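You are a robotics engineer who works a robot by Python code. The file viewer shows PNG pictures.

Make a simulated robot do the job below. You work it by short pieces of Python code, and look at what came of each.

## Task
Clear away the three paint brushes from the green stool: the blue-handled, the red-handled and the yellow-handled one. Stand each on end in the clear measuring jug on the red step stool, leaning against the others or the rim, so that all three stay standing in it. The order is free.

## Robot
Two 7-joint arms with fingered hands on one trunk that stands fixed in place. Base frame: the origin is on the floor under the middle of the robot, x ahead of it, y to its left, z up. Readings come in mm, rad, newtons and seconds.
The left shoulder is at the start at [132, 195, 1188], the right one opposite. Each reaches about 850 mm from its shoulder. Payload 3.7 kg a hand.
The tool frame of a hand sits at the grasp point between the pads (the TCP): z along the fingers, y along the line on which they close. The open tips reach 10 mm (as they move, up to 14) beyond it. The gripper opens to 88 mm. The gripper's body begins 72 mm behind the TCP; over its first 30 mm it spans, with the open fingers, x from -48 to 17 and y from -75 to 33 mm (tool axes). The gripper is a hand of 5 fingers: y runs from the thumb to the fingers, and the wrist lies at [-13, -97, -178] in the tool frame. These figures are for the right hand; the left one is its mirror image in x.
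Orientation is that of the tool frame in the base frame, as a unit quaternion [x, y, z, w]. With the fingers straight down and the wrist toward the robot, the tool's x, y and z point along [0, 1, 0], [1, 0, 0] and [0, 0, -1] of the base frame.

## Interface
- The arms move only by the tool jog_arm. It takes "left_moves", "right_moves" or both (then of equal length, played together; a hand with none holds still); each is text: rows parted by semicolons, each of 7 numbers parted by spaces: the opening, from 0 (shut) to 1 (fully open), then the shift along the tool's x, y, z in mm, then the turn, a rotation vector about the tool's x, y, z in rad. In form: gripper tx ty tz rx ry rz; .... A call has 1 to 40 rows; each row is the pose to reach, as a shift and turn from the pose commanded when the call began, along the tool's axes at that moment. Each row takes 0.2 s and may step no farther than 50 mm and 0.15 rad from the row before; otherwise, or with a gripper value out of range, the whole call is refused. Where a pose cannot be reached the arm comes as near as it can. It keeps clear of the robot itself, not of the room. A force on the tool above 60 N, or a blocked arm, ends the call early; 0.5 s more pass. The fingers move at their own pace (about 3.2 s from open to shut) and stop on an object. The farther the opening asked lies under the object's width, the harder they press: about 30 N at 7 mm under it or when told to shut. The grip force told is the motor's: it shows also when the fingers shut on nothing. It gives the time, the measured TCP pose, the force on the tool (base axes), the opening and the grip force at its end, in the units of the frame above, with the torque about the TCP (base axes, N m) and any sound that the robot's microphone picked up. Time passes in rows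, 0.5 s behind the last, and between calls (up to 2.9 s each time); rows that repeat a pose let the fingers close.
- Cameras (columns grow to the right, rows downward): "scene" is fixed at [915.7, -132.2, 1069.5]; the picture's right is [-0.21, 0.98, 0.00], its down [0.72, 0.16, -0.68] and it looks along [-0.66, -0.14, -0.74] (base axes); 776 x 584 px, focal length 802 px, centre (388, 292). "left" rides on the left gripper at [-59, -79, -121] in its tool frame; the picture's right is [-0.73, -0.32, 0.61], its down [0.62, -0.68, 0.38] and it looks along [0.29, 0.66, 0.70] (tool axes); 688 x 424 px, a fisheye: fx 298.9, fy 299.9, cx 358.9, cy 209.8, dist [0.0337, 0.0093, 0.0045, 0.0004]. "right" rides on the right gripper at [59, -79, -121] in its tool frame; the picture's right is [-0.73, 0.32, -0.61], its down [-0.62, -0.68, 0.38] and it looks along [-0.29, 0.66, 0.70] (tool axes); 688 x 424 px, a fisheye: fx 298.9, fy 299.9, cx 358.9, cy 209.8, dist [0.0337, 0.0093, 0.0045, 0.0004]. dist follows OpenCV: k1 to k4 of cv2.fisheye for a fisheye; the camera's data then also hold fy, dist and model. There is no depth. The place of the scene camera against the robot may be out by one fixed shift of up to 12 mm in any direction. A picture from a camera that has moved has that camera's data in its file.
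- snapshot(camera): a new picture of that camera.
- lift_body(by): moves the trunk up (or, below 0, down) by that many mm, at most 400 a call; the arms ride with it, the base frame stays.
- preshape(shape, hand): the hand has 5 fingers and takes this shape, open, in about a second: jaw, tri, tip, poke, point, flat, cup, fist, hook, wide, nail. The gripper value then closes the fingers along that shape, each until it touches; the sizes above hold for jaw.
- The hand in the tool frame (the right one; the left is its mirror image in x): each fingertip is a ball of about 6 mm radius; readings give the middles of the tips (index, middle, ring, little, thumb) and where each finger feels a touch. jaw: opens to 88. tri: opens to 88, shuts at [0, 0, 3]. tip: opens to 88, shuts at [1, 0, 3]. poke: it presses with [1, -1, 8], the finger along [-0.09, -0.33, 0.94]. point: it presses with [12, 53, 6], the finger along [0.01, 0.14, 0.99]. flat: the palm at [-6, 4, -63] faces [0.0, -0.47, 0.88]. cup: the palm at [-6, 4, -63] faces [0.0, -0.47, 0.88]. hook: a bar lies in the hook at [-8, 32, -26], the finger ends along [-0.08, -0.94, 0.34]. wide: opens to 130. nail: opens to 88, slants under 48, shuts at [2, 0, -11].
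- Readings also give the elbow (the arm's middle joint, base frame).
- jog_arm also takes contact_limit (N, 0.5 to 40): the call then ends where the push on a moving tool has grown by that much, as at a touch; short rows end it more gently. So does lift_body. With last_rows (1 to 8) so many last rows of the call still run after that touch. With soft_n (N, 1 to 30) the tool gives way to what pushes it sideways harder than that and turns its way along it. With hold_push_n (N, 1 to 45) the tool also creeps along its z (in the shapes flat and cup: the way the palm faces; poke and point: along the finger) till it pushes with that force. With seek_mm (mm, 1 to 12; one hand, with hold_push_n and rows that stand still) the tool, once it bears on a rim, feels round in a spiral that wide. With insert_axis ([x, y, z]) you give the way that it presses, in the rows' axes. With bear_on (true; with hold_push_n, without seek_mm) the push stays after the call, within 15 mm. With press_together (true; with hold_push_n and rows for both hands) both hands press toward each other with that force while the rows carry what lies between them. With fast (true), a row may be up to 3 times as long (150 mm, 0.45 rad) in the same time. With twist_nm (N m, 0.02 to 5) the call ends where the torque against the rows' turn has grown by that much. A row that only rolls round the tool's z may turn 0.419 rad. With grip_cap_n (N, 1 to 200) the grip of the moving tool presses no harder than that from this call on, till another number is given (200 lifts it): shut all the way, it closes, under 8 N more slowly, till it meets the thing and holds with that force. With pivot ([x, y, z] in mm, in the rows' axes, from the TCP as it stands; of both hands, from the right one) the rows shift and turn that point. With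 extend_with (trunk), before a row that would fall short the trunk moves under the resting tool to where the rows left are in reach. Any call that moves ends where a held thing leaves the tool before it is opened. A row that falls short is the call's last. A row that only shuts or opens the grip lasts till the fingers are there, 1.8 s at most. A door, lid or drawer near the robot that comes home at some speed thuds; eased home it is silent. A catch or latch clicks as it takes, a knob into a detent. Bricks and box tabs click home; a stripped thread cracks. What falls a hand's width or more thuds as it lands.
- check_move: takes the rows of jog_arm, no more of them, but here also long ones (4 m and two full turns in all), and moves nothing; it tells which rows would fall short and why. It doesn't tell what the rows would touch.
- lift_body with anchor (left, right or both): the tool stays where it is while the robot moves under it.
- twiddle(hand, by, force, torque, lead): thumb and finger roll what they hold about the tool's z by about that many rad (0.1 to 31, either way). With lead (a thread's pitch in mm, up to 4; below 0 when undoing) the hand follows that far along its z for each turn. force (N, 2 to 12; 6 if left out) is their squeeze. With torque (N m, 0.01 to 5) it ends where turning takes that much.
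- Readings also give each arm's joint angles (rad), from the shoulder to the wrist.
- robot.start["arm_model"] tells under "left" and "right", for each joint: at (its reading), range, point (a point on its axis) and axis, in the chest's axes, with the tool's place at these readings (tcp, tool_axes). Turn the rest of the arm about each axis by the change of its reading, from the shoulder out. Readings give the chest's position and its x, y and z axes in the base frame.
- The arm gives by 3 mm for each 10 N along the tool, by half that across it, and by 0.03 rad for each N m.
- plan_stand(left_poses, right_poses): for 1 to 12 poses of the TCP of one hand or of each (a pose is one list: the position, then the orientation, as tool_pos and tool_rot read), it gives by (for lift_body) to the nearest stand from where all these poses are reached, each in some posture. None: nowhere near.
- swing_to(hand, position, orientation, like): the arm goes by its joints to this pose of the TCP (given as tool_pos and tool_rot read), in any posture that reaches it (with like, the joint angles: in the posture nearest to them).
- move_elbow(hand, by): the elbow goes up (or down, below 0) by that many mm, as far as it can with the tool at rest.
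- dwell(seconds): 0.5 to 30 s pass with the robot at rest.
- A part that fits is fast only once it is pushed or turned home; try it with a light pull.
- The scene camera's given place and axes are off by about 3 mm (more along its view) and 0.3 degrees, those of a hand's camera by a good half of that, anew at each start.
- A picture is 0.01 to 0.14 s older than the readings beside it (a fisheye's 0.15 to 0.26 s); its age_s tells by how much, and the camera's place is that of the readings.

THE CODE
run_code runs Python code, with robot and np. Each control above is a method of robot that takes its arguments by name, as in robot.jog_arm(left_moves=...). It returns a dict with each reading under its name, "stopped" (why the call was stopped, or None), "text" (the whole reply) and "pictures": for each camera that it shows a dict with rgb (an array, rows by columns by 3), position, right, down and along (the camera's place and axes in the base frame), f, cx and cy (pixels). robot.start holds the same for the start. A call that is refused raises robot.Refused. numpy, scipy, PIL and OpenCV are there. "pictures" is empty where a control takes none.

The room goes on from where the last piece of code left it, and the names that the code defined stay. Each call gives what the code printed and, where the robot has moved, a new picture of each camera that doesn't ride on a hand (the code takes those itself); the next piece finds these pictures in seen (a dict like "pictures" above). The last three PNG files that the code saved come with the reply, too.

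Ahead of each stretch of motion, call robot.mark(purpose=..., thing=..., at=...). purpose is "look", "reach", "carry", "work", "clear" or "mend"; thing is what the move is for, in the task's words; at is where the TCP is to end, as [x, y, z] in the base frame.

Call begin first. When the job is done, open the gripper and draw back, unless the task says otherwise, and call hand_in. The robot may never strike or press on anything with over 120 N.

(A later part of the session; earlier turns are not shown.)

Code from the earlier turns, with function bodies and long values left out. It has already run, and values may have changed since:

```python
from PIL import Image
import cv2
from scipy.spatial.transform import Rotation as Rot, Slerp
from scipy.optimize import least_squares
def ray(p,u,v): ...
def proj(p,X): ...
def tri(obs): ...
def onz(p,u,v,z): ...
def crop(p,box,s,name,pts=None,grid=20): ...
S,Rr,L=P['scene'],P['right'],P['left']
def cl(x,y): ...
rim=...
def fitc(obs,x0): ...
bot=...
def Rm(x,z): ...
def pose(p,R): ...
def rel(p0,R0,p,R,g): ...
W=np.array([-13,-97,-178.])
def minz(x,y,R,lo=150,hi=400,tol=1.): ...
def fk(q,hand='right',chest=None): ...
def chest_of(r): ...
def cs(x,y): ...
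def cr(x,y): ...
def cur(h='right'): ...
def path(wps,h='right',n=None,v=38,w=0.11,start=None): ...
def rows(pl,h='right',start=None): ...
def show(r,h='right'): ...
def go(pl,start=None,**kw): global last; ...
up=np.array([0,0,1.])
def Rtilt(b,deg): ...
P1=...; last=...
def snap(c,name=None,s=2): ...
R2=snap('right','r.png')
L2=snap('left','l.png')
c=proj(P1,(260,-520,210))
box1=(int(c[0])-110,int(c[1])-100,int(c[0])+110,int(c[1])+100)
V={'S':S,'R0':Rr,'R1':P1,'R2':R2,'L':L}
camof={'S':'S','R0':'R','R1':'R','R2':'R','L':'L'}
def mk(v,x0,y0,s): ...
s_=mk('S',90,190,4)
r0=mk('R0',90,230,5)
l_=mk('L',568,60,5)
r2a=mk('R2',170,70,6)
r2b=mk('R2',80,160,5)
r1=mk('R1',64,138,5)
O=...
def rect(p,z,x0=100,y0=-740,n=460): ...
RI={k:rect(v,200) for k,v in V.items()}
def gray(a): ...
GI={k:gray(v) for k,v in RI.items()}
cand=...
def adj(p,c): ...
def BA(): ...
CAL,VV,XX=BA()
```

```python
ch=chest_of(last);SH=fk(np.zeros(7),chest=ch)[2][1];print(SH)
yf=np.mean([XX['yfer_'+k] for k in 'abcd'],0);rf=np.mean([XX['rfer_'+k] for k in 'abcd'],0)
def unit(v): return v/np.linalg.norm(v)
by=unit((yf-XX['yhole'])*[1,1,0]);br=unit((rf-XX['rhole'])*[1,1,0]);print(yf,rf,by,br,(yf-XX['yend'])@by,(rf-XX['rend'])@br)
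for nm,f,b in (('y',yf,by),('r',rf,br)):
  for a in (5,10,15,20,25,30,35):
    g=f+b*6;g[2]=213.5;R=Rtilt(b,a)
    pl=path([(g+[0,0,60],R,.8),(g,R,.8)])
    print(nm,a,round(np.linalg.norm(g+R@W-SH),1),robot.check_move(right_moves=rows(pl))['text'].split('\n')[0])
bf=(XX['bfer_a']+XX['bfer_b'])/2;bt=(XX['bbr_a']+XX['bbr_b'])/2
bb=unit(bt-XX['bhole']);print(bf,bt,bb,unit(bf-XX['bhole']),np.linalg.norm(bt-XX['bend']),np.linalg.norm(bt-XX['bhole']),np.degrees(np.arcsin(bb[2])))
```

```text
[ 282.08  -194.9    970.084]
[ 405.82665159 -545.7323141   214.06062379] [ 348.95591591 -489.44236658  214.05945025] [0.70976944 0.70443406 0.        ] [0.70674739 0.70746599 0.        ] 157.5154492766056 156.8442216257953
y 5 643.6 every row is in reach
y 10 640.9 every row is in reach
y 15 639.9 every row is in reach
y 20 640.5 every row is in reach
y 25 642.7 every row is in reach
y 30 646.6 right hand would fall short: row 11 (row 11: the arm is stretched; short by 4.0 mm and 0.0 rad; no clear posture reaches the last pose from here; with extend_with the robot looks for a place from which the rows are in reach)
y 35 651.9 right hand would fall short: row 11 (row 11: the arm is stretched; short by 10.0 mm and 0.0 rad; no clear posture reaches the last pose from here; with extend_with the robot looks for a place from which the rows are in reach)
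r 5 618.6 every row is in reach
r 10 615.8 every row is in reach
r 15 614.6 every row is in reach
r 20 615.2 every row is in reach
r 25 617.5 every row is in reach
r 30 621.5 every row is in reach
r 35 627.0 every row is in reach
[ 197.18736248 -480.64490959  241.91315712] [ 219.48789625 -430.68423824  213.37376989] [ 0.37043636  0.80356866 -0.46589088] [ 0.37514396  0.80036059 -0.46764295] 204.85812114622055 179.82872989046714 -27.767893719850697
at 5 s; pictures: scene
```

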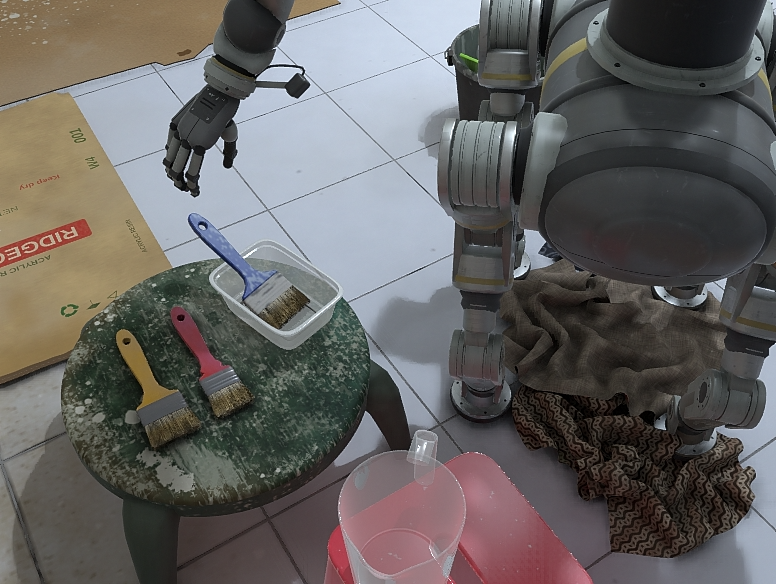

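```python
bh=unit(bb*[1,1,0]);nb=unit(up-bb*(bb@up))
Rb=Rtilt(bh,15)
cb=XX['bhole']+8*bb-4.5*nb
gb=cb-3.5*Rb[:,2];print(gb)
JC=np.array([560.,-201.5,236.])
def az(d): return np.array([np.cos(np.radians(d)),np.sin(np.radians(d)),0])
def place(footT,dirT,foot,azim,lean):
    # brush foot at 'foot', leaning by 'lean' toward the hand, which is on the side 'azim'
    d=-(up*np.cos(np.radians(lean))+az(azim)*np.sin(np.radians(lean)))
    R=Rm(-az(azim),d)@Rm([0,0,1],dirT).T
    return np.array(foot)-R@footT,R
footT=Rb.T@(bt-6*nb-gb);dirT=Rb.T@bb;print(footT,dirT)
def sl(A,B,t): return Slerp([0,1],Rot.from_matrix(np.array([A,B])))(t).as_matrix()
for A in (90,105,120):
    pa,Ra=place(footT,dirT,JC+[0,0,175],A,14);pe,Re=place(footT,dirT,JC+6*az(A),A,14)
    pl=[(gb,Rb,.5)]+path([(gb+[12,15,70],sl(Rb,Ra,.15),0),((330,-420,500),sl(Rb,Ra,.65),0),(pa+[-70,-60,0],sl(Rb,Ra,.95),0),(pa,Ra,0)],start=(gb,Rb))+[(pe,Re,0)]
    print(A,pa,pe,len(pl),pe+Re@W,pe+Re@[59,-79,-121],robot.check_move(right_moves=rows(pl))['text'])
```

```text
[ 155.33782759 -569.84170055  292.82615918]
[1.67248478e+02 1.00927716e-15 4.29374078e+01] [ 9.75273348e-01 -1.61369703e-17  2.21002028e-01]
90 [ 560.         -154.97623359  577.28654013] [ 560.         -148.97623359  402.28654013] 23 [463.          29.26214575 411.45606201] [481.         -29.27286644 340.69836032] right hand would fall short: row 10, 11, 12, 13, 14, 15, 16, 17, 18, 19, 20, 21, 22, 23 (row 10: the arm would meet the robot's body; short by 5.0 mm and 0.017 rad; another posture of the arm reaches the last pose; with extend_with the robot looks for a place from which the rows are in reach)
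right fingertips at the last pose, as now bent (base frame): [[593.0, -154.0, 398.0], [593.0, -153.0, 412.0], [594.0, -149.0, 426.0], [595.0, -139.0, 438.0], [528.0, -152.0, 403.0]]
105 [ 547.9587632  -156.56149249  577.28654013] [ 546.40584893 -150.76593753  402.28654013] 23 [406.57955664  -3.70633107 411.45606201] [439.11619747 -55.58806827 340.69836032] right hand would fall short: row 11, 12, 13, 14, 15, 16, 17, 18, 19, 20, 21, 22, 23 (row 11: the arm would meet the robot's body; short by 15.0 mm and 0.035 rad; another posture of the arm reaches the last pose; with extend_with the robot looks for a place from which the rows are in reach)
right fingertips at the last pose, as now bent (base frame): [[579.0, -147.0, 398.0], [579.0, -146.0, 412.0], [579.0, -143.0, 426.0], [578.0, -132.0, 438.0], [516.0, -162.0, 403.0]]
120 [ 536.73811679 -161.20923641  577.28654013] [ 533.73811679 -156.01308398  402.28654013] 23 [360.61446296 -50.15411955 411.45606201] [405.47042632 -91.84692711 340.69836032] right hand would fall short: row 13, 14, 15, 16, 17, 18, 19, 20, 21, 22, 23 (row 13: the arm would meet the robot's body; short by 36.0 mm and 0.07 rad; another posture of the arm reaches the last pose; with extend_with the robot looks for a place from which the rows are in reach)
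right fingertips at the last pose, as now bent (base frame): [[565.0, -144.0, 398.0], [564.0, -143.0, 412.0], [563.0, -140.0, 426.0], [559.0, -130.0, 438.0], [507.0, -175.0, 403.0]]
at 5 s; pictures: scene
```

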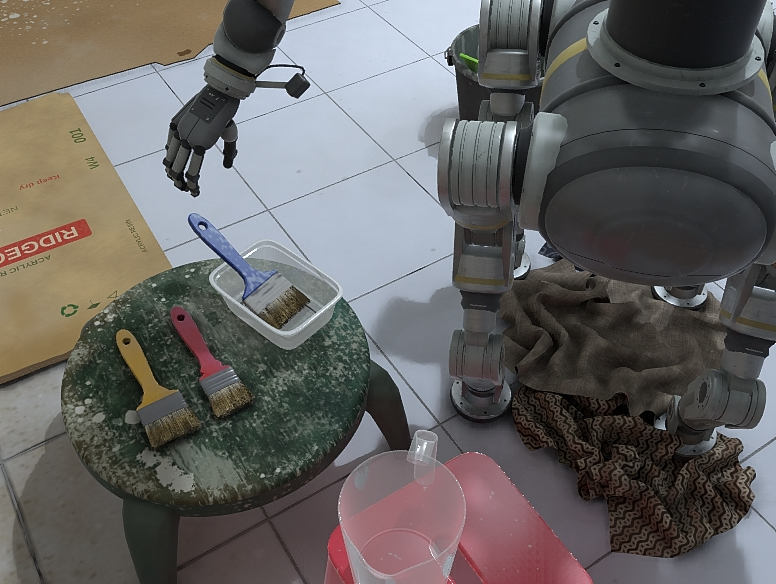

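```python
def place(footT,dirT,foot,psi,lean):
    # foot at 'foot'; fingers point toward azimuth psi, the brush leans that way too
    d=-(up*np.cos(np.radians(lean))+az(psi)*np.sin(np.radians(lean)))
    R=Rm(az(psi),d)@Rm([0,0,1],dirT).T
    return np.array(foot)-R@footT,R
for A in (-30,-15,0,15):
    pa,Ra=place(footT,dirT,JC+[0,0,175],A,8);pe,Re=place(footT,dirT,JC+8*az(A),A,15)
    pl=[(gb,Rb,.5)]+path([(gb+[12,15,70],sl(Rb,Ra,.08),0),((340,-470,490),sl(Rb,Ra,.55),0),(pa+[-60,-80,0],sl(Rb,Ra,.92),0),(pa,Ra,0)],start=(gb,Rb))+[(pe,Re,0)]
    print(A,pa.round(),pe.round(),len(pl),(pe+Re@W).round(),(pe+Re@[59,-79,-121]).round(),robot.check_move(right_moves=rows(pl))['text'].split('\n')[0])
    if A==0:
        for p,R,g in pl: print('   ',p.round(),'foot',(p+R@footT).round(),'cam',(p+R@[59,-79,-121]).round(),'wrist',(p+R@W).round())
```

```text
-30 [ 577. -211.  583.] [ 602. -225.  404.] 23 [ 422. -234.  498.] [ 445. -227.  408.] every row is in reach
-15 [ 579. -206.  583.] [ 606. -214.  404.] 24 [ 435. -268.  498.] [ 456. -255.  408.] every row is in reach
0 [ 579. -202.  583.] [ 608. -202.  404.] 25 [ 456. -298.  498.] [ 473. -280.  408.] every row is in reach
    [ 155. -570.  293.] foot [ 218. -433.  208.] cam [ 121. -457.  394.] wrist [  81. -499.  468.]
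    [ 157. -567.  309.] foot [ 217. -430.  223.] cam [ 118. -453.  409.] wrist [  79. -495.  483.]
    [ 162. -561.  341.] foot [ 215. -423.  251.] cam [ 114. -447.  436.] wrist [  76. -489.  510.]
    [ 170. -553.  368.] foot [ 214. -415.  274.] cam [ 110. -439.  457.] wrist [  74. -481.  533.]
    [ 181. -545.  388.] foot [ 215. -408.  289.] cam [ 108. -433.  470.] wrist [  74. -475.  546.]
    [ 195. -537.  404.] foot [ 220. -402.  300.] cam [ 110. -429.  479.] wrist [  77. -471.  556.]
    [ 211. -530.  419.] foot [ 228. -398.  309.] cam [ 115. -427.  486.] wrist [  83. -468.  564.]
    [ 230. -522.  432.] foot [ 238. -394.  316.] cam [ 123. -426.  491.] wrist [  92. -466.  570.]
    [ 251. -514.  443.] foot [ 251. -391.  322.] cam [ 133. -425.  494.] wrist [ 104. -464.  574.]
    [ 272. -505.  454.] foot [ 265. -389.  327.] cam [ 145. -425.  498.] wrist [ 117. -463.  579.]
    [ 294. -495.  465.] foot [ 281. -386.  332.] cam [ 159. -426.  501.] wrist [ 132. -462.  583.]
    [ 316. -484.  477.] foot [ 297. -383.  338.] cam [ 175. -426.  505.] wrist [ 148. -461.  588.]
    [ 338. -471.  489.] foot [ 314. -379.  345.] cam [ 191. -425.  511.] wrist [ 165. -459.  594.]
    [ 360. -455.  503.] foot [ 332. -372.  354.] cam [ 208. -422.  518.] wrist [ 183. -454.  603.]
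    [ 383. -435.  519.] foot [ 353. -361.  366.] cam [ 229. -415.  529.] wrist [ 204. -445.  614.]
    [ 408. -410.  535.] foot [ 376. -347.  378.] cam [ 252. -404.  540.] wrist [ 227. -433.  626.]
    [ 433. -383.  551.] foot [ 400. -330.  390.] cam [ 277. -391.  551.] wrist [ 252. -418.  637.]
    [ 458. -355.  565.] foot [ 426. -312.  401.] cam [ 304. -377.  561.] wrist [ 278. -402.  648.]
    [ 483. -325.  576.] foot [ 452. -293.  409.] cam [ 331. -362.  569.] wrist [ 306. -385.  656.]
    [ 507. -296.  582.] foot [ 479. -274.  413.] cam [ 360. -347.  572.] wrist [ 334. -368.  659.]
    [ 530. -268.  583.] foot [ 505. -255.  412.] cam [ 387. -329.  571.] wrist [ 361. -349.  659.]
    [ 553. -238.  583.] foot [ 530. -231.  412.] cam [ 414. -308.  571.] wrist [ 386. -327.  658.]
    [ 570. -214.  583.] foot [ 550. -212.  411.] cam [ 435. -290.  570.] wrist [ 407. -308.  658.]
    [ 579. -202.  583.] foot [ 560. -202.  411.] cam [ 445. -280.  570.] wrist [ 417. -298.  658.]
    [ 608. -202.  404.] foot [ 568. -202.  236.] cam [ 473. -280.  408.] wrist [ 456. -298.  498.]
15 [ 579. -197.  583.] [ 606. -189.  404.] 27 [ 485. -322.  498.] [ 497. -300.  408.] every row is in reach
at 5 s; pictures: scene
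```

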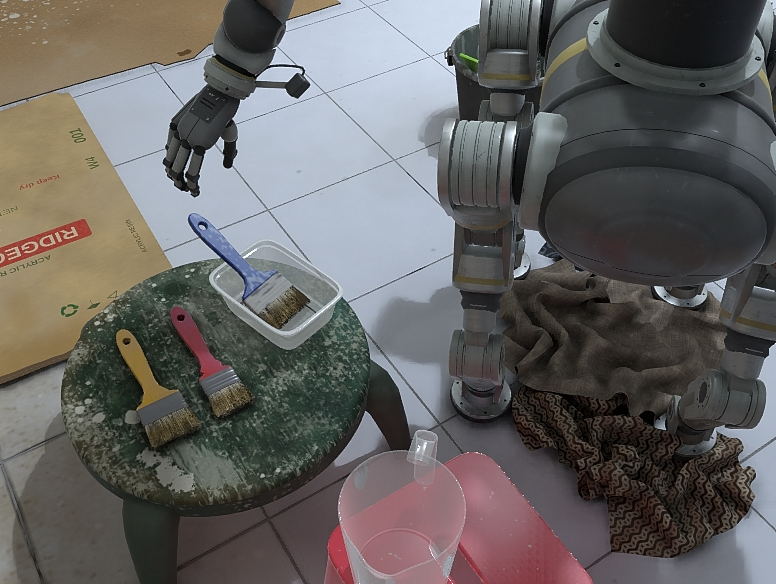

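```python
robot.mark(purpose='reach',thing='blue-handled paint brush',at=[float(v) for v in gb])
go(path([(gb,Rb,.47)],v=25))
R3=snap('right','r.png');S3=snap('scene')
crop(adj(S3,CAL['S']),(130,130,330,330),5,'a.png',pts=[cur()[0]+cur()[1]@np.array(t) for t in last['right_fingertips']])
crop(adj(R3,CAL['R']),(200,140,460,380),4,'b.png',pts=[cur()[0]+cur()[1]@np.array(t) for t in last['right_fingertips']]+[XX['bhole'],cur()[0]])
```

```text
t 7.3 stopped None
  tool_pos [154.7, -568.6, 292.0]
  tool_rot [0.837, 0.532, -0.109, 0.069]
  wrist_force [0.2, -0.5, 0.2]
  ft_torque [-0.02, -0.02, 0.0]
  gripper_width 40.4
  grip_force 0.1
  fingertips [[4.1, 26.2, 4.2], [-9.2, 27.3, 2.5], [-22.2, 27.5, 0.2], [-36.2, 29.2, -10.0], [0.5, -27.3, 3.7]]
  joint angles [0.148, 0.501, 0.122, 0.726, 0.405, 0.447, 0.305]
  elbow [99.2, -358.1, 743.3]
  right joints allow a turn about the tool's z of [0.698, -0.698]
  trunk travel left (down, up) [0.0, 415.0]
  chest position [269.9, 0.1, 986.2]
  chest axes [[0.5992, 0.0, -0.8006], [0.0, 1.0, 0.0], [0.8006, 0.0, 0.5992]]
at 7 s; pictures: scene, r.png, a.png, b.png
```

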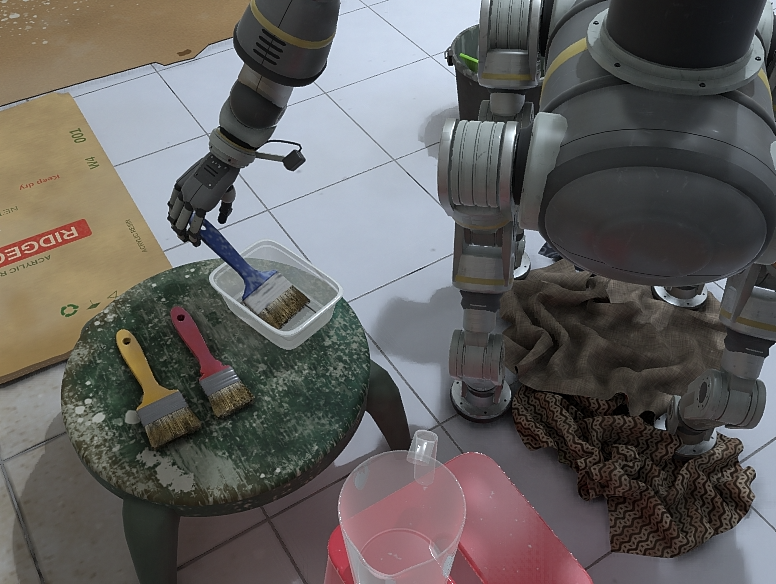

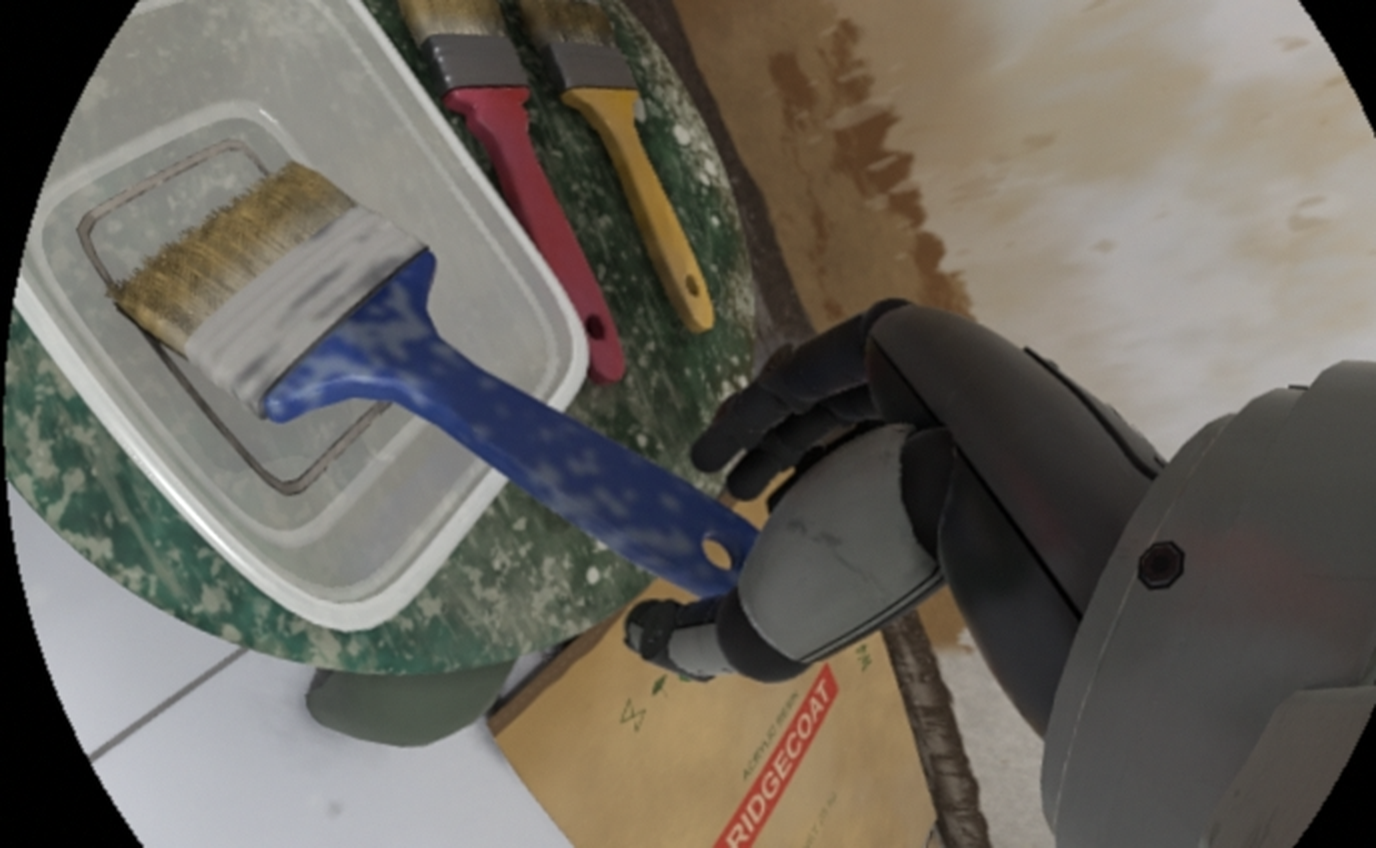

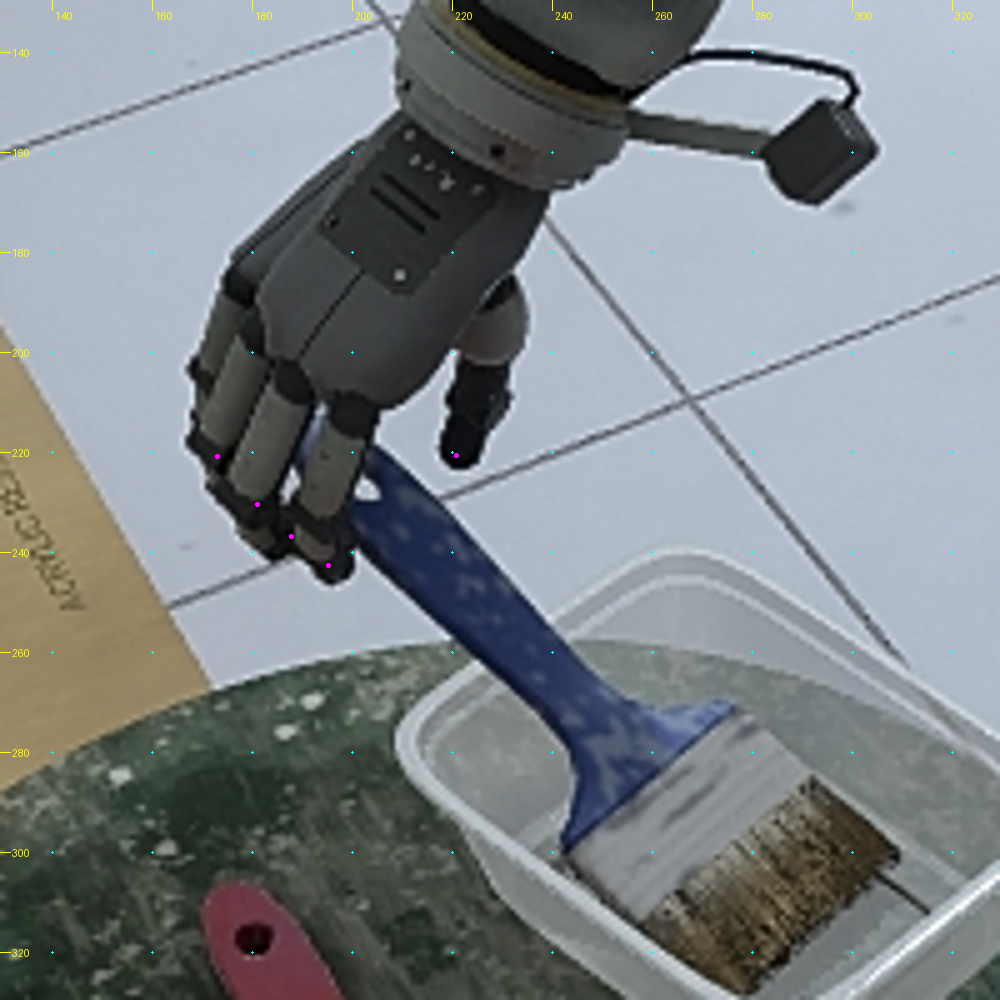

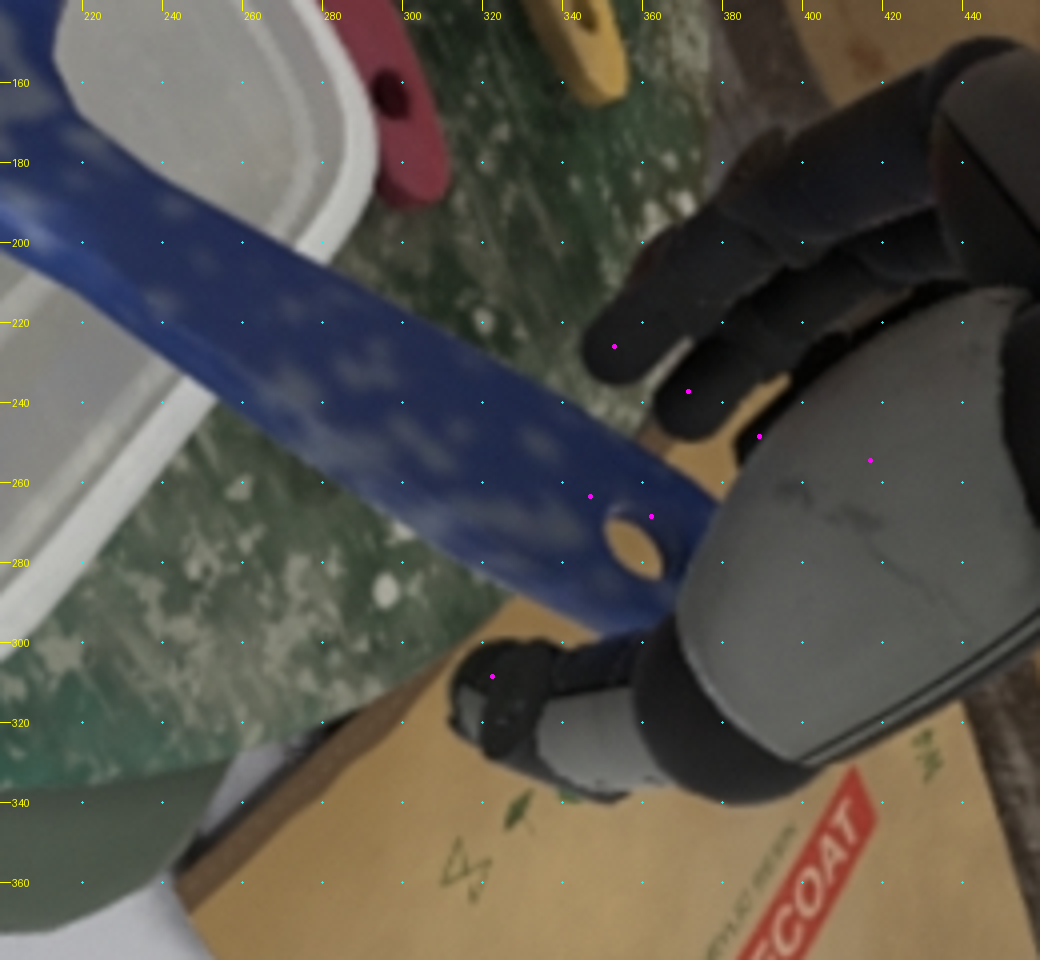

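```python
V['R3']=R3;camof['R3']='R'
r3=mk('R3',200,140,4);r3f=mk('R3',0,0,2);s3=mk('S',130,130,5)
O['bhole'].append(r3(630,540));O['rhole'].append(r3(390,94));O['yhole'].append(r3f(692,286));O['spot1'].append(r3f(681,132))
O['bfer_a'].append(r3f(427,248));O['bfer_b'].append(r3f(263,403));O['rfer_a'].append(r3f(528,86));O['yfer_a'].append(r3f(637,89))
tp=[cur()[0]+cur()[1]@np.array(t) for t in last['right_fingertips']]
KN=[(tp[0],r3(615,352)),(tp[1],r3(689,407)),(tp[4],r3(486,686)),(tp[0],s3(334,565)),(tp[4],s3(460,450))]
def BA():
    keys=list(O);X0=np.array([tri([(V[a],u,v) for a,u,v in O[k]])[0] for k in keys]);vs=list(V)
    sig={'S':np.r_[[7]*3,[.005]*3],'R':np.r_[[1.6]*3,[.003]*3],'L':np.r_[[1.6]*3,[.003]*3]};sv=np.r_[[.5]*3,[.0012]*3]
    def unp(x):
        c={k:x[i*6:i*6+6]*sig[k] for i,k in enumerate('SRL')}
        VV={k:adj(V[k],c[camof[k]]+x[18+6*i:24+6*i]*sv) for i,k in enumerate(vs)}
        return c,VV,x[18+6*len(vs):].reshape(-1,3)
    def f(x):
        c,VV,X=unp(x);r=[x[:18+6*len(vs)]]
        for k,Xi in zip(keys,X):
            for a,u,v in O[k]: r.append((proj(VV[a],Xi)-[u,v])/(.25 if k[0]=='t' else .8))
        for Xi,(a,u,v) in KN: r.append((proj(VV[a],Xi)-[u,v])/(.8 if a=='S' else 1.5))
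        return np.concatenate(r)
    r=least_squares(f,np.r_[np.zeros(18+6*len(vs)),X0.ravel()],loss='soft_l1',max_nfev=25);c,VV,X=unp(r.x)
    print({k:v.round(4) for k,v in c.items()},np.sqrt(np.mean(r.fun**2)));return c,VV,dict(zip(keys,X))
np.set_printoptions(suppress=True,precision=3)
CAL,VV,XX=BA()
for k,v in XX.items():print(k,v.round(1),len(O[k]))
p,R=cur();print('hole in tool',R.T@(XX['bhole']-p),R.T@((XX['bfer_a']+XX['bfer_b'])/2-p))
```

```text
{'S': array([-2.286,  1.669,  2.416,  0.004, -0.004, -0.001]), 'R': array([ 0.67 ,  0.631, -0.928,  0.001,  0.002, -0.001]), 'L': array([ 0.874, -0.691,  0.104, -0.001,  0.001, -0.002])} 0.44623800542862385
yhole [ 312.  -640.5  210.5] 5
rhole [ 255.9 -584.   210.5] 5
bhole [ 152.1 -577.3  292.7] 4
yend [ 293.  -657.1  209.2] 4
rend [ 236.6 -600.2  209.1] 4
bend [ 141.4 -597.8  303.2] 2
yfer_a [ 416.1 -576.3  212.8] 6
yfer_b [ 375.5 -536.9  211. ] 5
yfer_c [ 436.9 -556.5  213.8] 4
yfer_d [ 396.6 -517.2  210.2] 4
rfer_a [ 354.7 -515.5  213.5] 6
rfer_b [ 323.1 -484.6  211.2] 5
rfer_c [ 375.4 -496.2  212.6] 4
rfer_d [ 343.8 -464.8  210.4] 4
ybr_a [ 463.7 -535.8  210.5] 5
ybr_b [ 418.8 -489.7  207.6] 5
rbr_a [ 403.5 -475.6  210.4] 5
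rbr_b [ 363.8 -437.5  209.4] 5
spot1 [ 431.4 -625.4  201.1] 6
bfer_a [ 228.6 -495.7  239.6] 5
bfer_b [ 165.3 -467.6  238.5] 5
bbr_a [ 253.3 -446.9  211.3] 3
bbr_b [ 185.5 -415.7  211.6] 4
t0 [ 265.7 -688.3  199.8] 4
t1 [ 305.7 -685.   200.1] 4
t2 [ 385.9 -654.7  200.2] 3
t3 [ 419.9 -634.5  200.3] 5
t4 [ 359.5 -654.6  200.5] 3
t5 [ 205.4 -648.2  199.6] 3
t6 [ 239.4 -641.   199.8] 3
t11 [ 318.7 -334.   199.7] 5
t12 [ 364.8 -387.   199.9] 5
t13 [ 398.7 -353.9  199.9] 5
t14 [ 452.  -386.8  200. ] 5
t15 [ 485.3 -486.8  200.3] 5
t16 [ 445.1 -446.9  200.2] 5
t17 [ 411.8 -426.9  200.4] 5
t19 [ 465.8 -607.3  200.5] 5
hole in tool [-8.906  1.333  1.634] [107.      1.349  26.464]
at 7 s; pictures: none, as the robot has not moved
```

```python
g2=gb+Rb@np.array([0,0.8,3.0])
go([(g2,Rb,0.3),(g2,Rb,0.)],start=(gb,Rb))
print(last['text'])
R4=snap('right','r.png')
```

```text
t 9.0 stopped None
  tool_pos [154.9, -570.9, 290.2]
  tool_rot [0.837, 0.532, -0.109, 0.069]
  wrist_force [-0.3, 0.2, -0.1]
  ft_torque [0.04, 0.01, 0.03]
  gripper_width 14.8
  grip_force 30.5
  fingertips [[3.7, 15.5, 3.8], [-10.0, 14.2, 2.4], [-22.7, 9.8, 1.1], [-36.5, 9.4, -10.3], [2.2, -16.7, 1.7]]
  joint angles [0.168, 0.506, 0.106, 0.693, 0.401, 0.463, 0.316]
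  elbow [104.9, -360.5, 739.0]
  right_touch [[3.5, 12.7, 3.6], [-9.1, 10.3, 3.4], [-22.2, 7.1, 1.2], None, [1.6, -12.7, 1.6]]
  right joints allow a turn about the tool's z of [0.873, -0.698]
  trunk travel left (down, up) [0.0, 415.0]
  chest position [269.9, 0.1, 986.2]
  chest axes [[0.5992, 0.0, -0.8006], [0.0, 1.0, 0.0], [0.8006, 0.0, 0.5992]]
time: 9.0
left_tool_pos: [409.8, 190.5, 511.8]
left_tool_rot: [0.867, 0.499, -0.002, -0.002]
left_wrist_force: [0.6, 0.6, 0.0]
left_ft_torque: [0.01, 0.01, 0.0]
left_gripper_width: 87.4
left_grip_force: 0.0
left_shape: jaw
left_fingertips: [[-4.7, 49.3, 2.1], [8.5, 49.8, 2.8], [23.3, 49.7, -0.1], [36.7, 48.4, -15.7], [0.4, -50.2, 0.3]]
left_joint angles: [0.042, 0.913, -0.293, 2.398, -0.026, -0.653, 0.489]
left_elbow: [137.6, 456.7, 813.5]
right_tool_pos: [154.9, -570.9, 290.2]
right_tool_rot: [0.837, 0.532, -0.109, 0.069]
right_wrist_force: [-0.3, 0.2, -0.1]
right_ft_torque: [0.04, 0.01, 0.03]
right_gripper_width: 14.8
right_grip_force: 30.5
right_shape: jaw
right_fingertips: [[3.7, 15.5, 3.8], [-10.0, 14.2, 2.4], [-22.7, 9.8, 1.1], [-36.5, 9.4, -10.3], [2.2, -16.7, 1.7]]
right_touch: [[3.5, 12.7, 3.6], [-9.1, 10.3, 3.4], [-22.2, 7.1, 1.2], -, [1.6, -12.7, 1.6]]
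right_joint angles: [0.168, 0.506, 0.106, 0.693, 0.401, 0.463, 0.316]
right_elbow: [104.9, -360.5, 739.0]
right joints allow a turn about the tool's z of: [0.873, -0.698]
trunk travel left (down, up): [0.0, 415.0]
chest position: [269.9, 0.1, 986.2]
chest axes: [[0.5992, 0.0, -0.8006], [0.0, 1.0, 0.0], [0.8006, 0.0, 0.5992]]
at 9 s; pictures: scene, r.png
```

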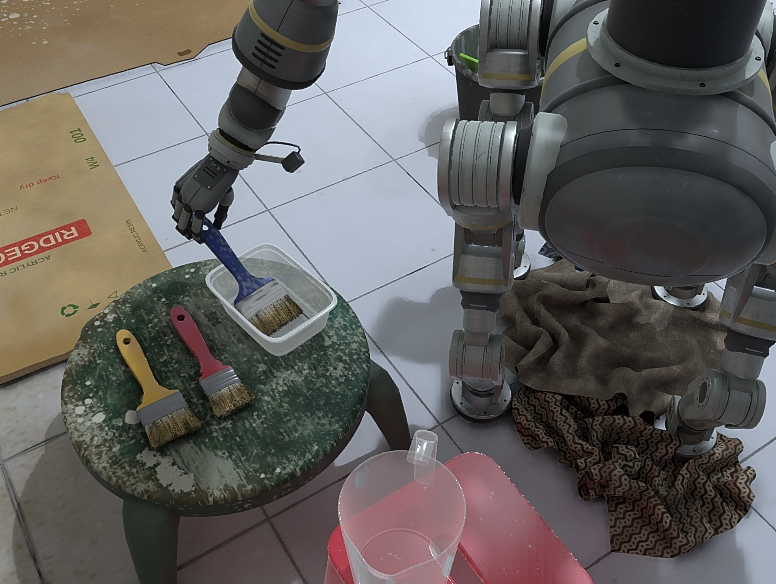

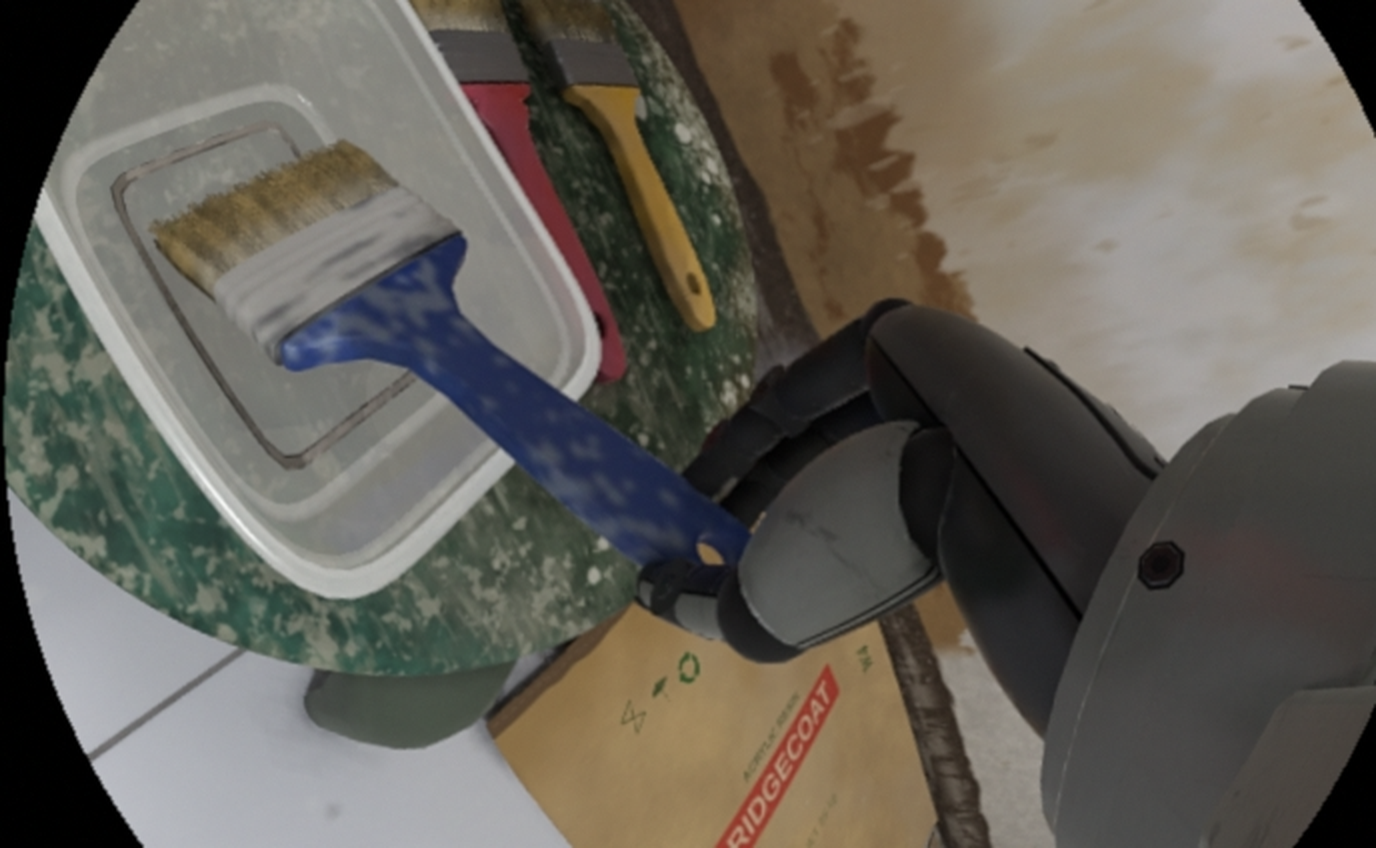

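```python
JC=np.array([560.5,-201.5,235.])
pa,Ra=place(footT,dirT,JC+[0,0,178],0,8)
full=path([(g2+[10,12,70],sl(Rb,Ra,.06),0),((340,-470,490),sl(Rb,Ra,.55),0),(pa+[-60,-80,0],sl(Rb,Ra,.92),0),(pa,Ra,0)],start=(g2,Rb))
robot.mark(purpose='carry',thing='blue-handled paint brush',at=[608,-202,404])
CMD=(g2+[14,14,85],sl(Rb,Ra,.08))
go(path([(*CMD,0)],start=(g2,Rb),v=25),start=(g2,Rb))
R5=snap('right','r.png');S5=snap('scene');crop(S5,(150,130,370,370),4,'a.png')
```

```text
t 10.6 stopped None
  tool_pos [170.7, -556.2, 376.4]
  tool_rot [0.794, 0.586, -0.104, 0.122]
  wrist_force [0.0, 0.3, -0.7]
  ft_torque [-0.06, 0.02, -0.02]
  gripper_width 14.0
  grip_force 30.3
  fingertips [[3.7, 15.5, 3.8], [-10.0, 14.2, 2.4], [-23.6, 10.5, 0.1], [-36.5, 9.4, -10.3], [2.2, -16.7, 1.7]]
  joint angles [-0.182, 0.435, 0.346, 1.241, 0.407, 0.34, 0.133]
  elbow [25.4, -344.2, 813.1]
  right_touch [[4.9, 12.4, 3.8], [-8.9, 11.0, 3.1], [-22.0, 7.4, 0.4], None, [1.9, -12.5, 1.4]]
  right joints allow a turn about the tool's z of [0.873, -4.363]
  trunk travel left (down, up) [0.0, 415.0]
  chest position [269.9, 0.1, 986.2]
  chest axes [[0.5992, 0.0, -0.8006], [0.0, 1.0, 0.0], [0.8006, 0.0, 0.5992]]
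at 11 s; pictures: scene, r.png, a.png
```

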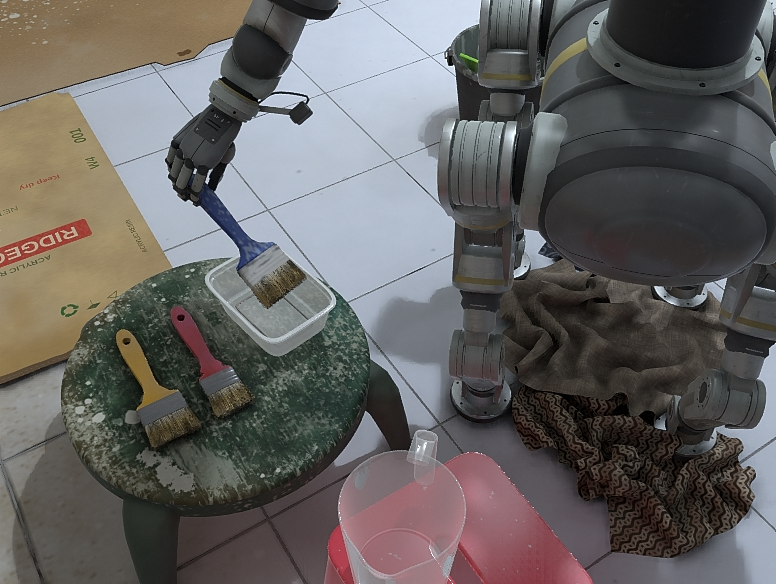

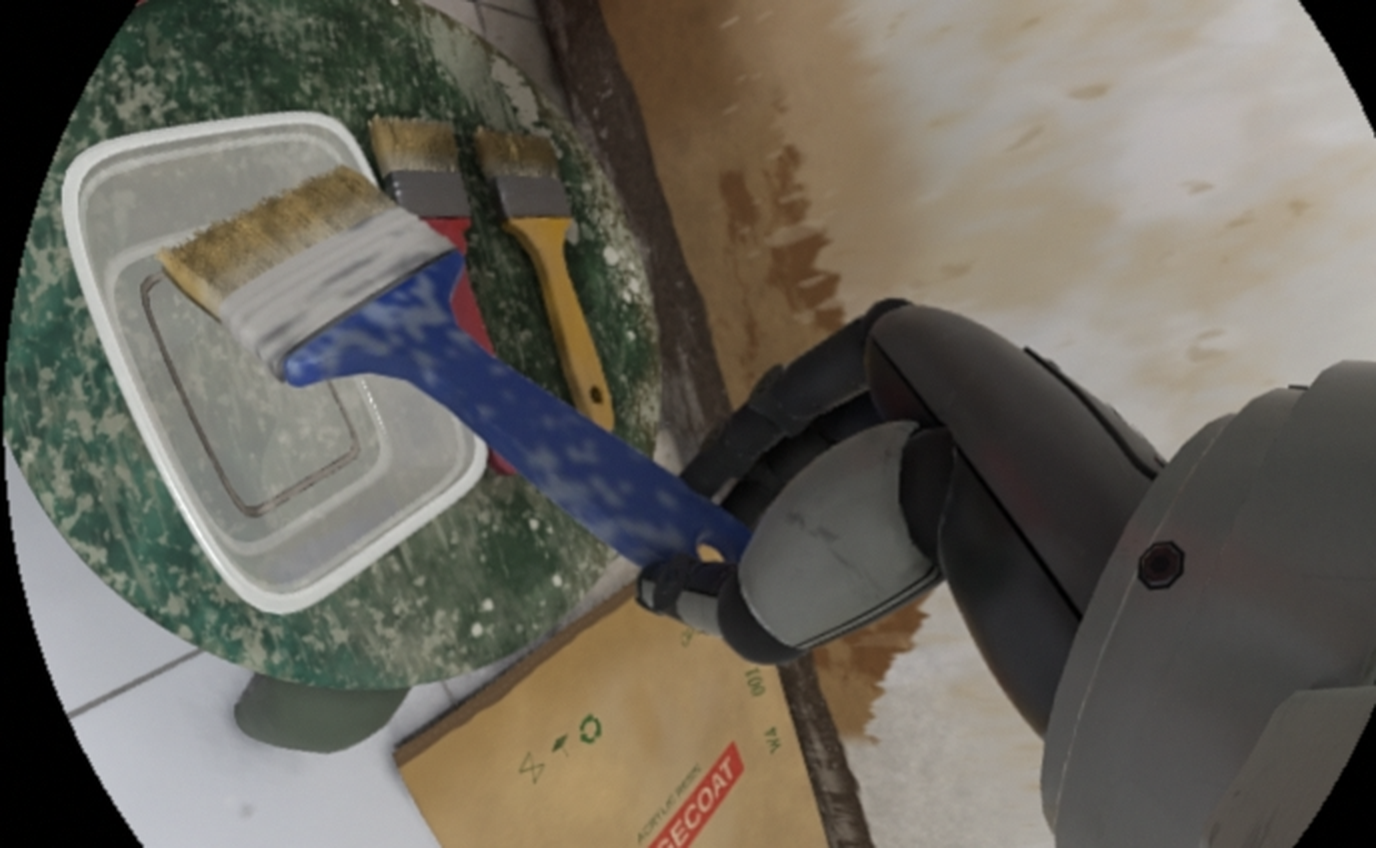

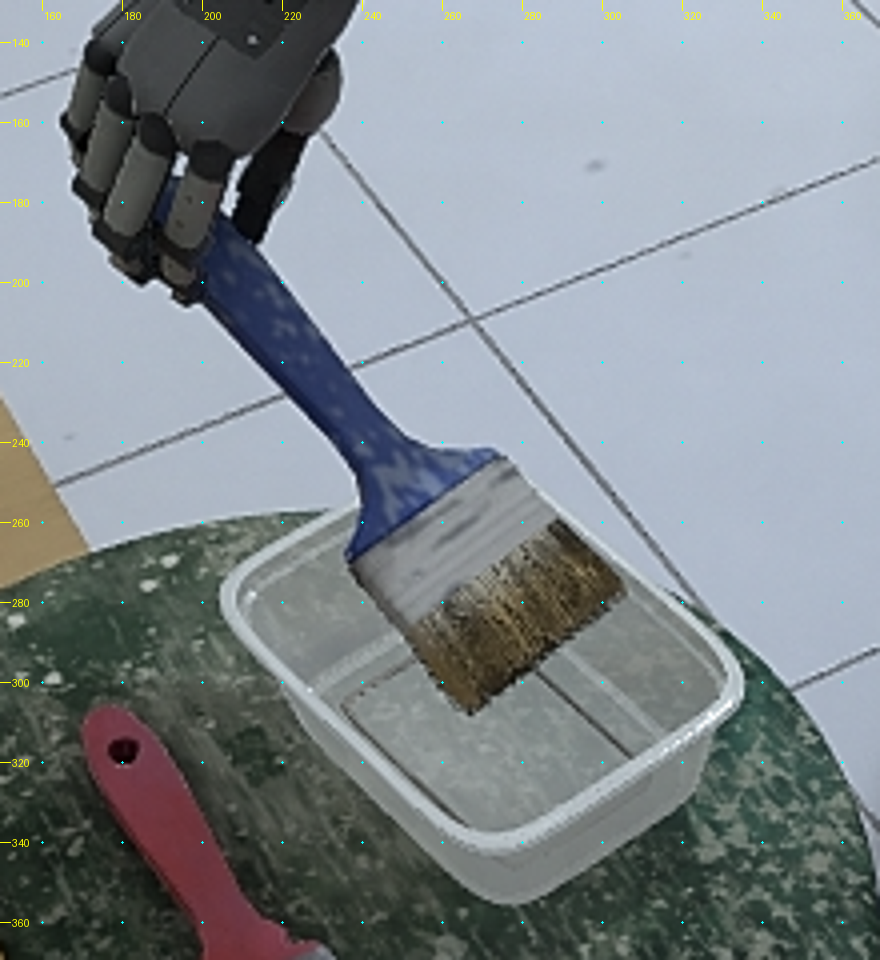

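```python
def px(p,x0,y0,s,cal): 
    q=adj(p,CAL[cal]);return lambda x,y:(q,x0+x/s-.5,y0+y/s-.5)
s5=px(S5,150,130,4,'S');r5=px(R5,0,0,2,'R');p,R=cur()
T={}
for k,o in {'fa':[s5(350,563),r5(457,249)],'fb':[s5(505,456),r5(284,360)],'ba':[s5(468,708),r5(345,165)],'bb':[s5(627,586),r5(158,253)]}.items():
    X,e=tri(o);T[k]=R.T@(X-p);print(k,X,e,T[k])
# jug again with calibrated cameras
def rec(o): return [(VV['S'] if a is S else VV['R0'] if a is Rr else VV['L'],u,v) for a,u,v in o]
l2=px(L2,0,0,2,'L')
print(fitc(rec(rim)+[l2(900,68),l2(940,61),l2(980,38)],[550,-200,380,60]))
print(fitc(rec(bot)+[l2(960,178),l2(985,183),l2(1020,172),l2(1045,145)],[550,-200,230,47]))
print(tri(rec([(S,300+345/4-.5,404+692/4-.5),(Rr,70+868/6-.5,60+165/6-.5),(L,410+280/6-.5,90+105/6-.5)])), onz(VV['S'],300+345/4-.5,404+690/4-.5,384))
```

```text
fa [ 245.5 -487.7  315.5] [0.2, 0.2] [102.594  47.768  34.479]
fb [ 181.9 -457.7  310.8] [1.6, 1.6] [112.688 -21.89   30.875]
ba [ 270.4 -442.5  282.6] [0.5, 0.5] [160.922  56.421  50.862]
bb [ 201.9 -410.4  277.7] [0.7, 0.7] [171.553 -18.532  46.893]
(array([ 561.2, -202.5,  382.1,   59.6]), array([-0.6,  1. ,  0.9,  0.4, -0.3,  0.7, -0.1, -0.2, -0.6, -0.4,  0.8,
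       -0. , -0.2, -0.7,  1. ,  0.7,  0.3,  0.2,  0. , -0.1,  0.5, -0.4,
       -1.3, -0.3, -1.3, -1.1,  0.2,  1.7,  1.3, -2. ]))
(array([ 560.5, -203.6,  234.6,   48.5]), array([-2.1,  0.5,  0.8, -0.2, -2.7,  2.1,  1.8, -0.5,  1.3,  2.1,  0.4,
        0.3, -0.6,  1.1, -0.7, -2.7, -0.9]))
(array([ 632.1, -205.2,  383.9]), [3.7, 1.7, 2.1]) [ 631.293 -201.582  384.   ]
at 11 s; pictures: none, as the robot has not moved
```

```python
JC=np.array([561.,-202.8,236.])
def place(foot,psi,lean,side=0):
    d=-(up*np.cos(np.radians(lean))+az(psi)*np.sin(np.radians(lean))+az(psi+90)*np.tan(np.radians(side)))
    R=Rm(az(psi),d)@Rm(nT,dirT).T
    return np.array(foot)-R@footT,R
ft=(T['ba']+T['bb'])/2;dirT=unit(ft-[0,-1,-1]);wT=unit(T['ba']-T['bb']+T['fa']-T['fb']);nT=unit(np.cross(dirT,wT));footT=ft+4.5*nT
print(footT,dirT,nT)
pa,Ra=place(JC+[0,0,172],0,10)
pl=path([((340,-465,492),sl(CMD[1],Ra,.52),0),(pa+[-60,-80,3],sl(CMD[1],Ra,.92),0),(pa,Ra,0)],start=CMD)
pe,Re=place(JC+[9,0,0],0,16)
c=robot.check_move(right_moves=rows(pl+[(pe,Re,0)],start=CMD))['text'];print(c,pa,pe)
print([(p+R@footT).round() for p,R,g in pl])
if c.startswith('every'):
    robot.mark(purpose='carry',thing='blue-handled paint brush',at=[float(v) for v in pe])
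    go(pl,start=CMD);CMD=(pa,Ra)
    R6=snap('right','r.png');S6=snap('scene');crop(S6,(280,300,520,584),4,'a.png')
```

```text
[164.994  18.541  53.183] [0.952 0.114 0.286] [-0.276 -0.09   0.957]
every row is in reach
right fingertips at the last pose, as now bent (base frame): [[615.0, -187.0, 398.0], [622.0, -188.0, 410.0], [627.0, -190.0, 423.0], [625.0, -189.0, 440.0], [618.0, -220.0, 404.0]] [ 587.689 -201.757  580.284] [ 614.552 -201.757  404.551]
[array([ 235., -428.,  278.]), array([ 238., -425.,  283.]), array([ 242., -421.,  290.]), array([ 247., -416.,  297.]), array([ 254., -410.,  303.]), array([ 261., -404.,  310.]), array([ 269., -398.,  316.]), array([ 279., -392.,  323.]), array([ 290., -386.,  329.]), array([ 302., -380.,  336.]), array([ 315., -375.,  343.]), array([ 330., -369.,  351.]), array([ 347., -361.,  360.]), array([ 367., -349.,  372.]), array([ 389., -336.,  383.]), array([ 412., -321.,  394.]), array([ 437., -306.,  403.]), array([ 461., -289.,  410.]), array([ 486., -273.,  413.]), array([ 510., -254.,  412.]), array([ 533., -232.,  411.]), array([ 552., -213.,  409.]), array([ 561., -203.,  408.])]
t 15.6 stopped None
  tool_pos [588.7, -202.5, 580.1]
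  tool_rot [-0.071, 0.848, -0.014, 0.525]
  wrist_force [-0.3, -0.4, -0.3]
  ft_torque [0.0, 0.04, 0.02]
  gripper_width 14.1
  grip_force 29.9
  fingertips [[4.2, 14.5, 4.1], [-8.4, 13.5, 3.1], [-22.7, 11.2, -0.9], [-36.5, 9.4, -10.3], [1.3, -16.4, 1.8]]
  joint angles [0.499, 1.143, -0.456, 2.176, -0.283, -0.044, -0.407]
  elbow [246.4, -493.0, 823.9]
  right_touch [[4.1, 11.4, 4.1], [-8.2, 9.7, 3.4], [-21.6, 6.9, -1.2], None, [0.8, -13.0, 2.4]]
  right joints allow a turn about the tool's z of [1.222, -2.618]
  trunk travel left (down, up) [0.0, 415.0]
  chest position [269.9, 0.1, 986.2]
  chest axes [[0.5992, 0.0, -0.8006], [0.0, 1.0, 0.0], [0.8006, 0.0, 0.5992]]
at 16 s; pictures: scene, r.png, a.png
```

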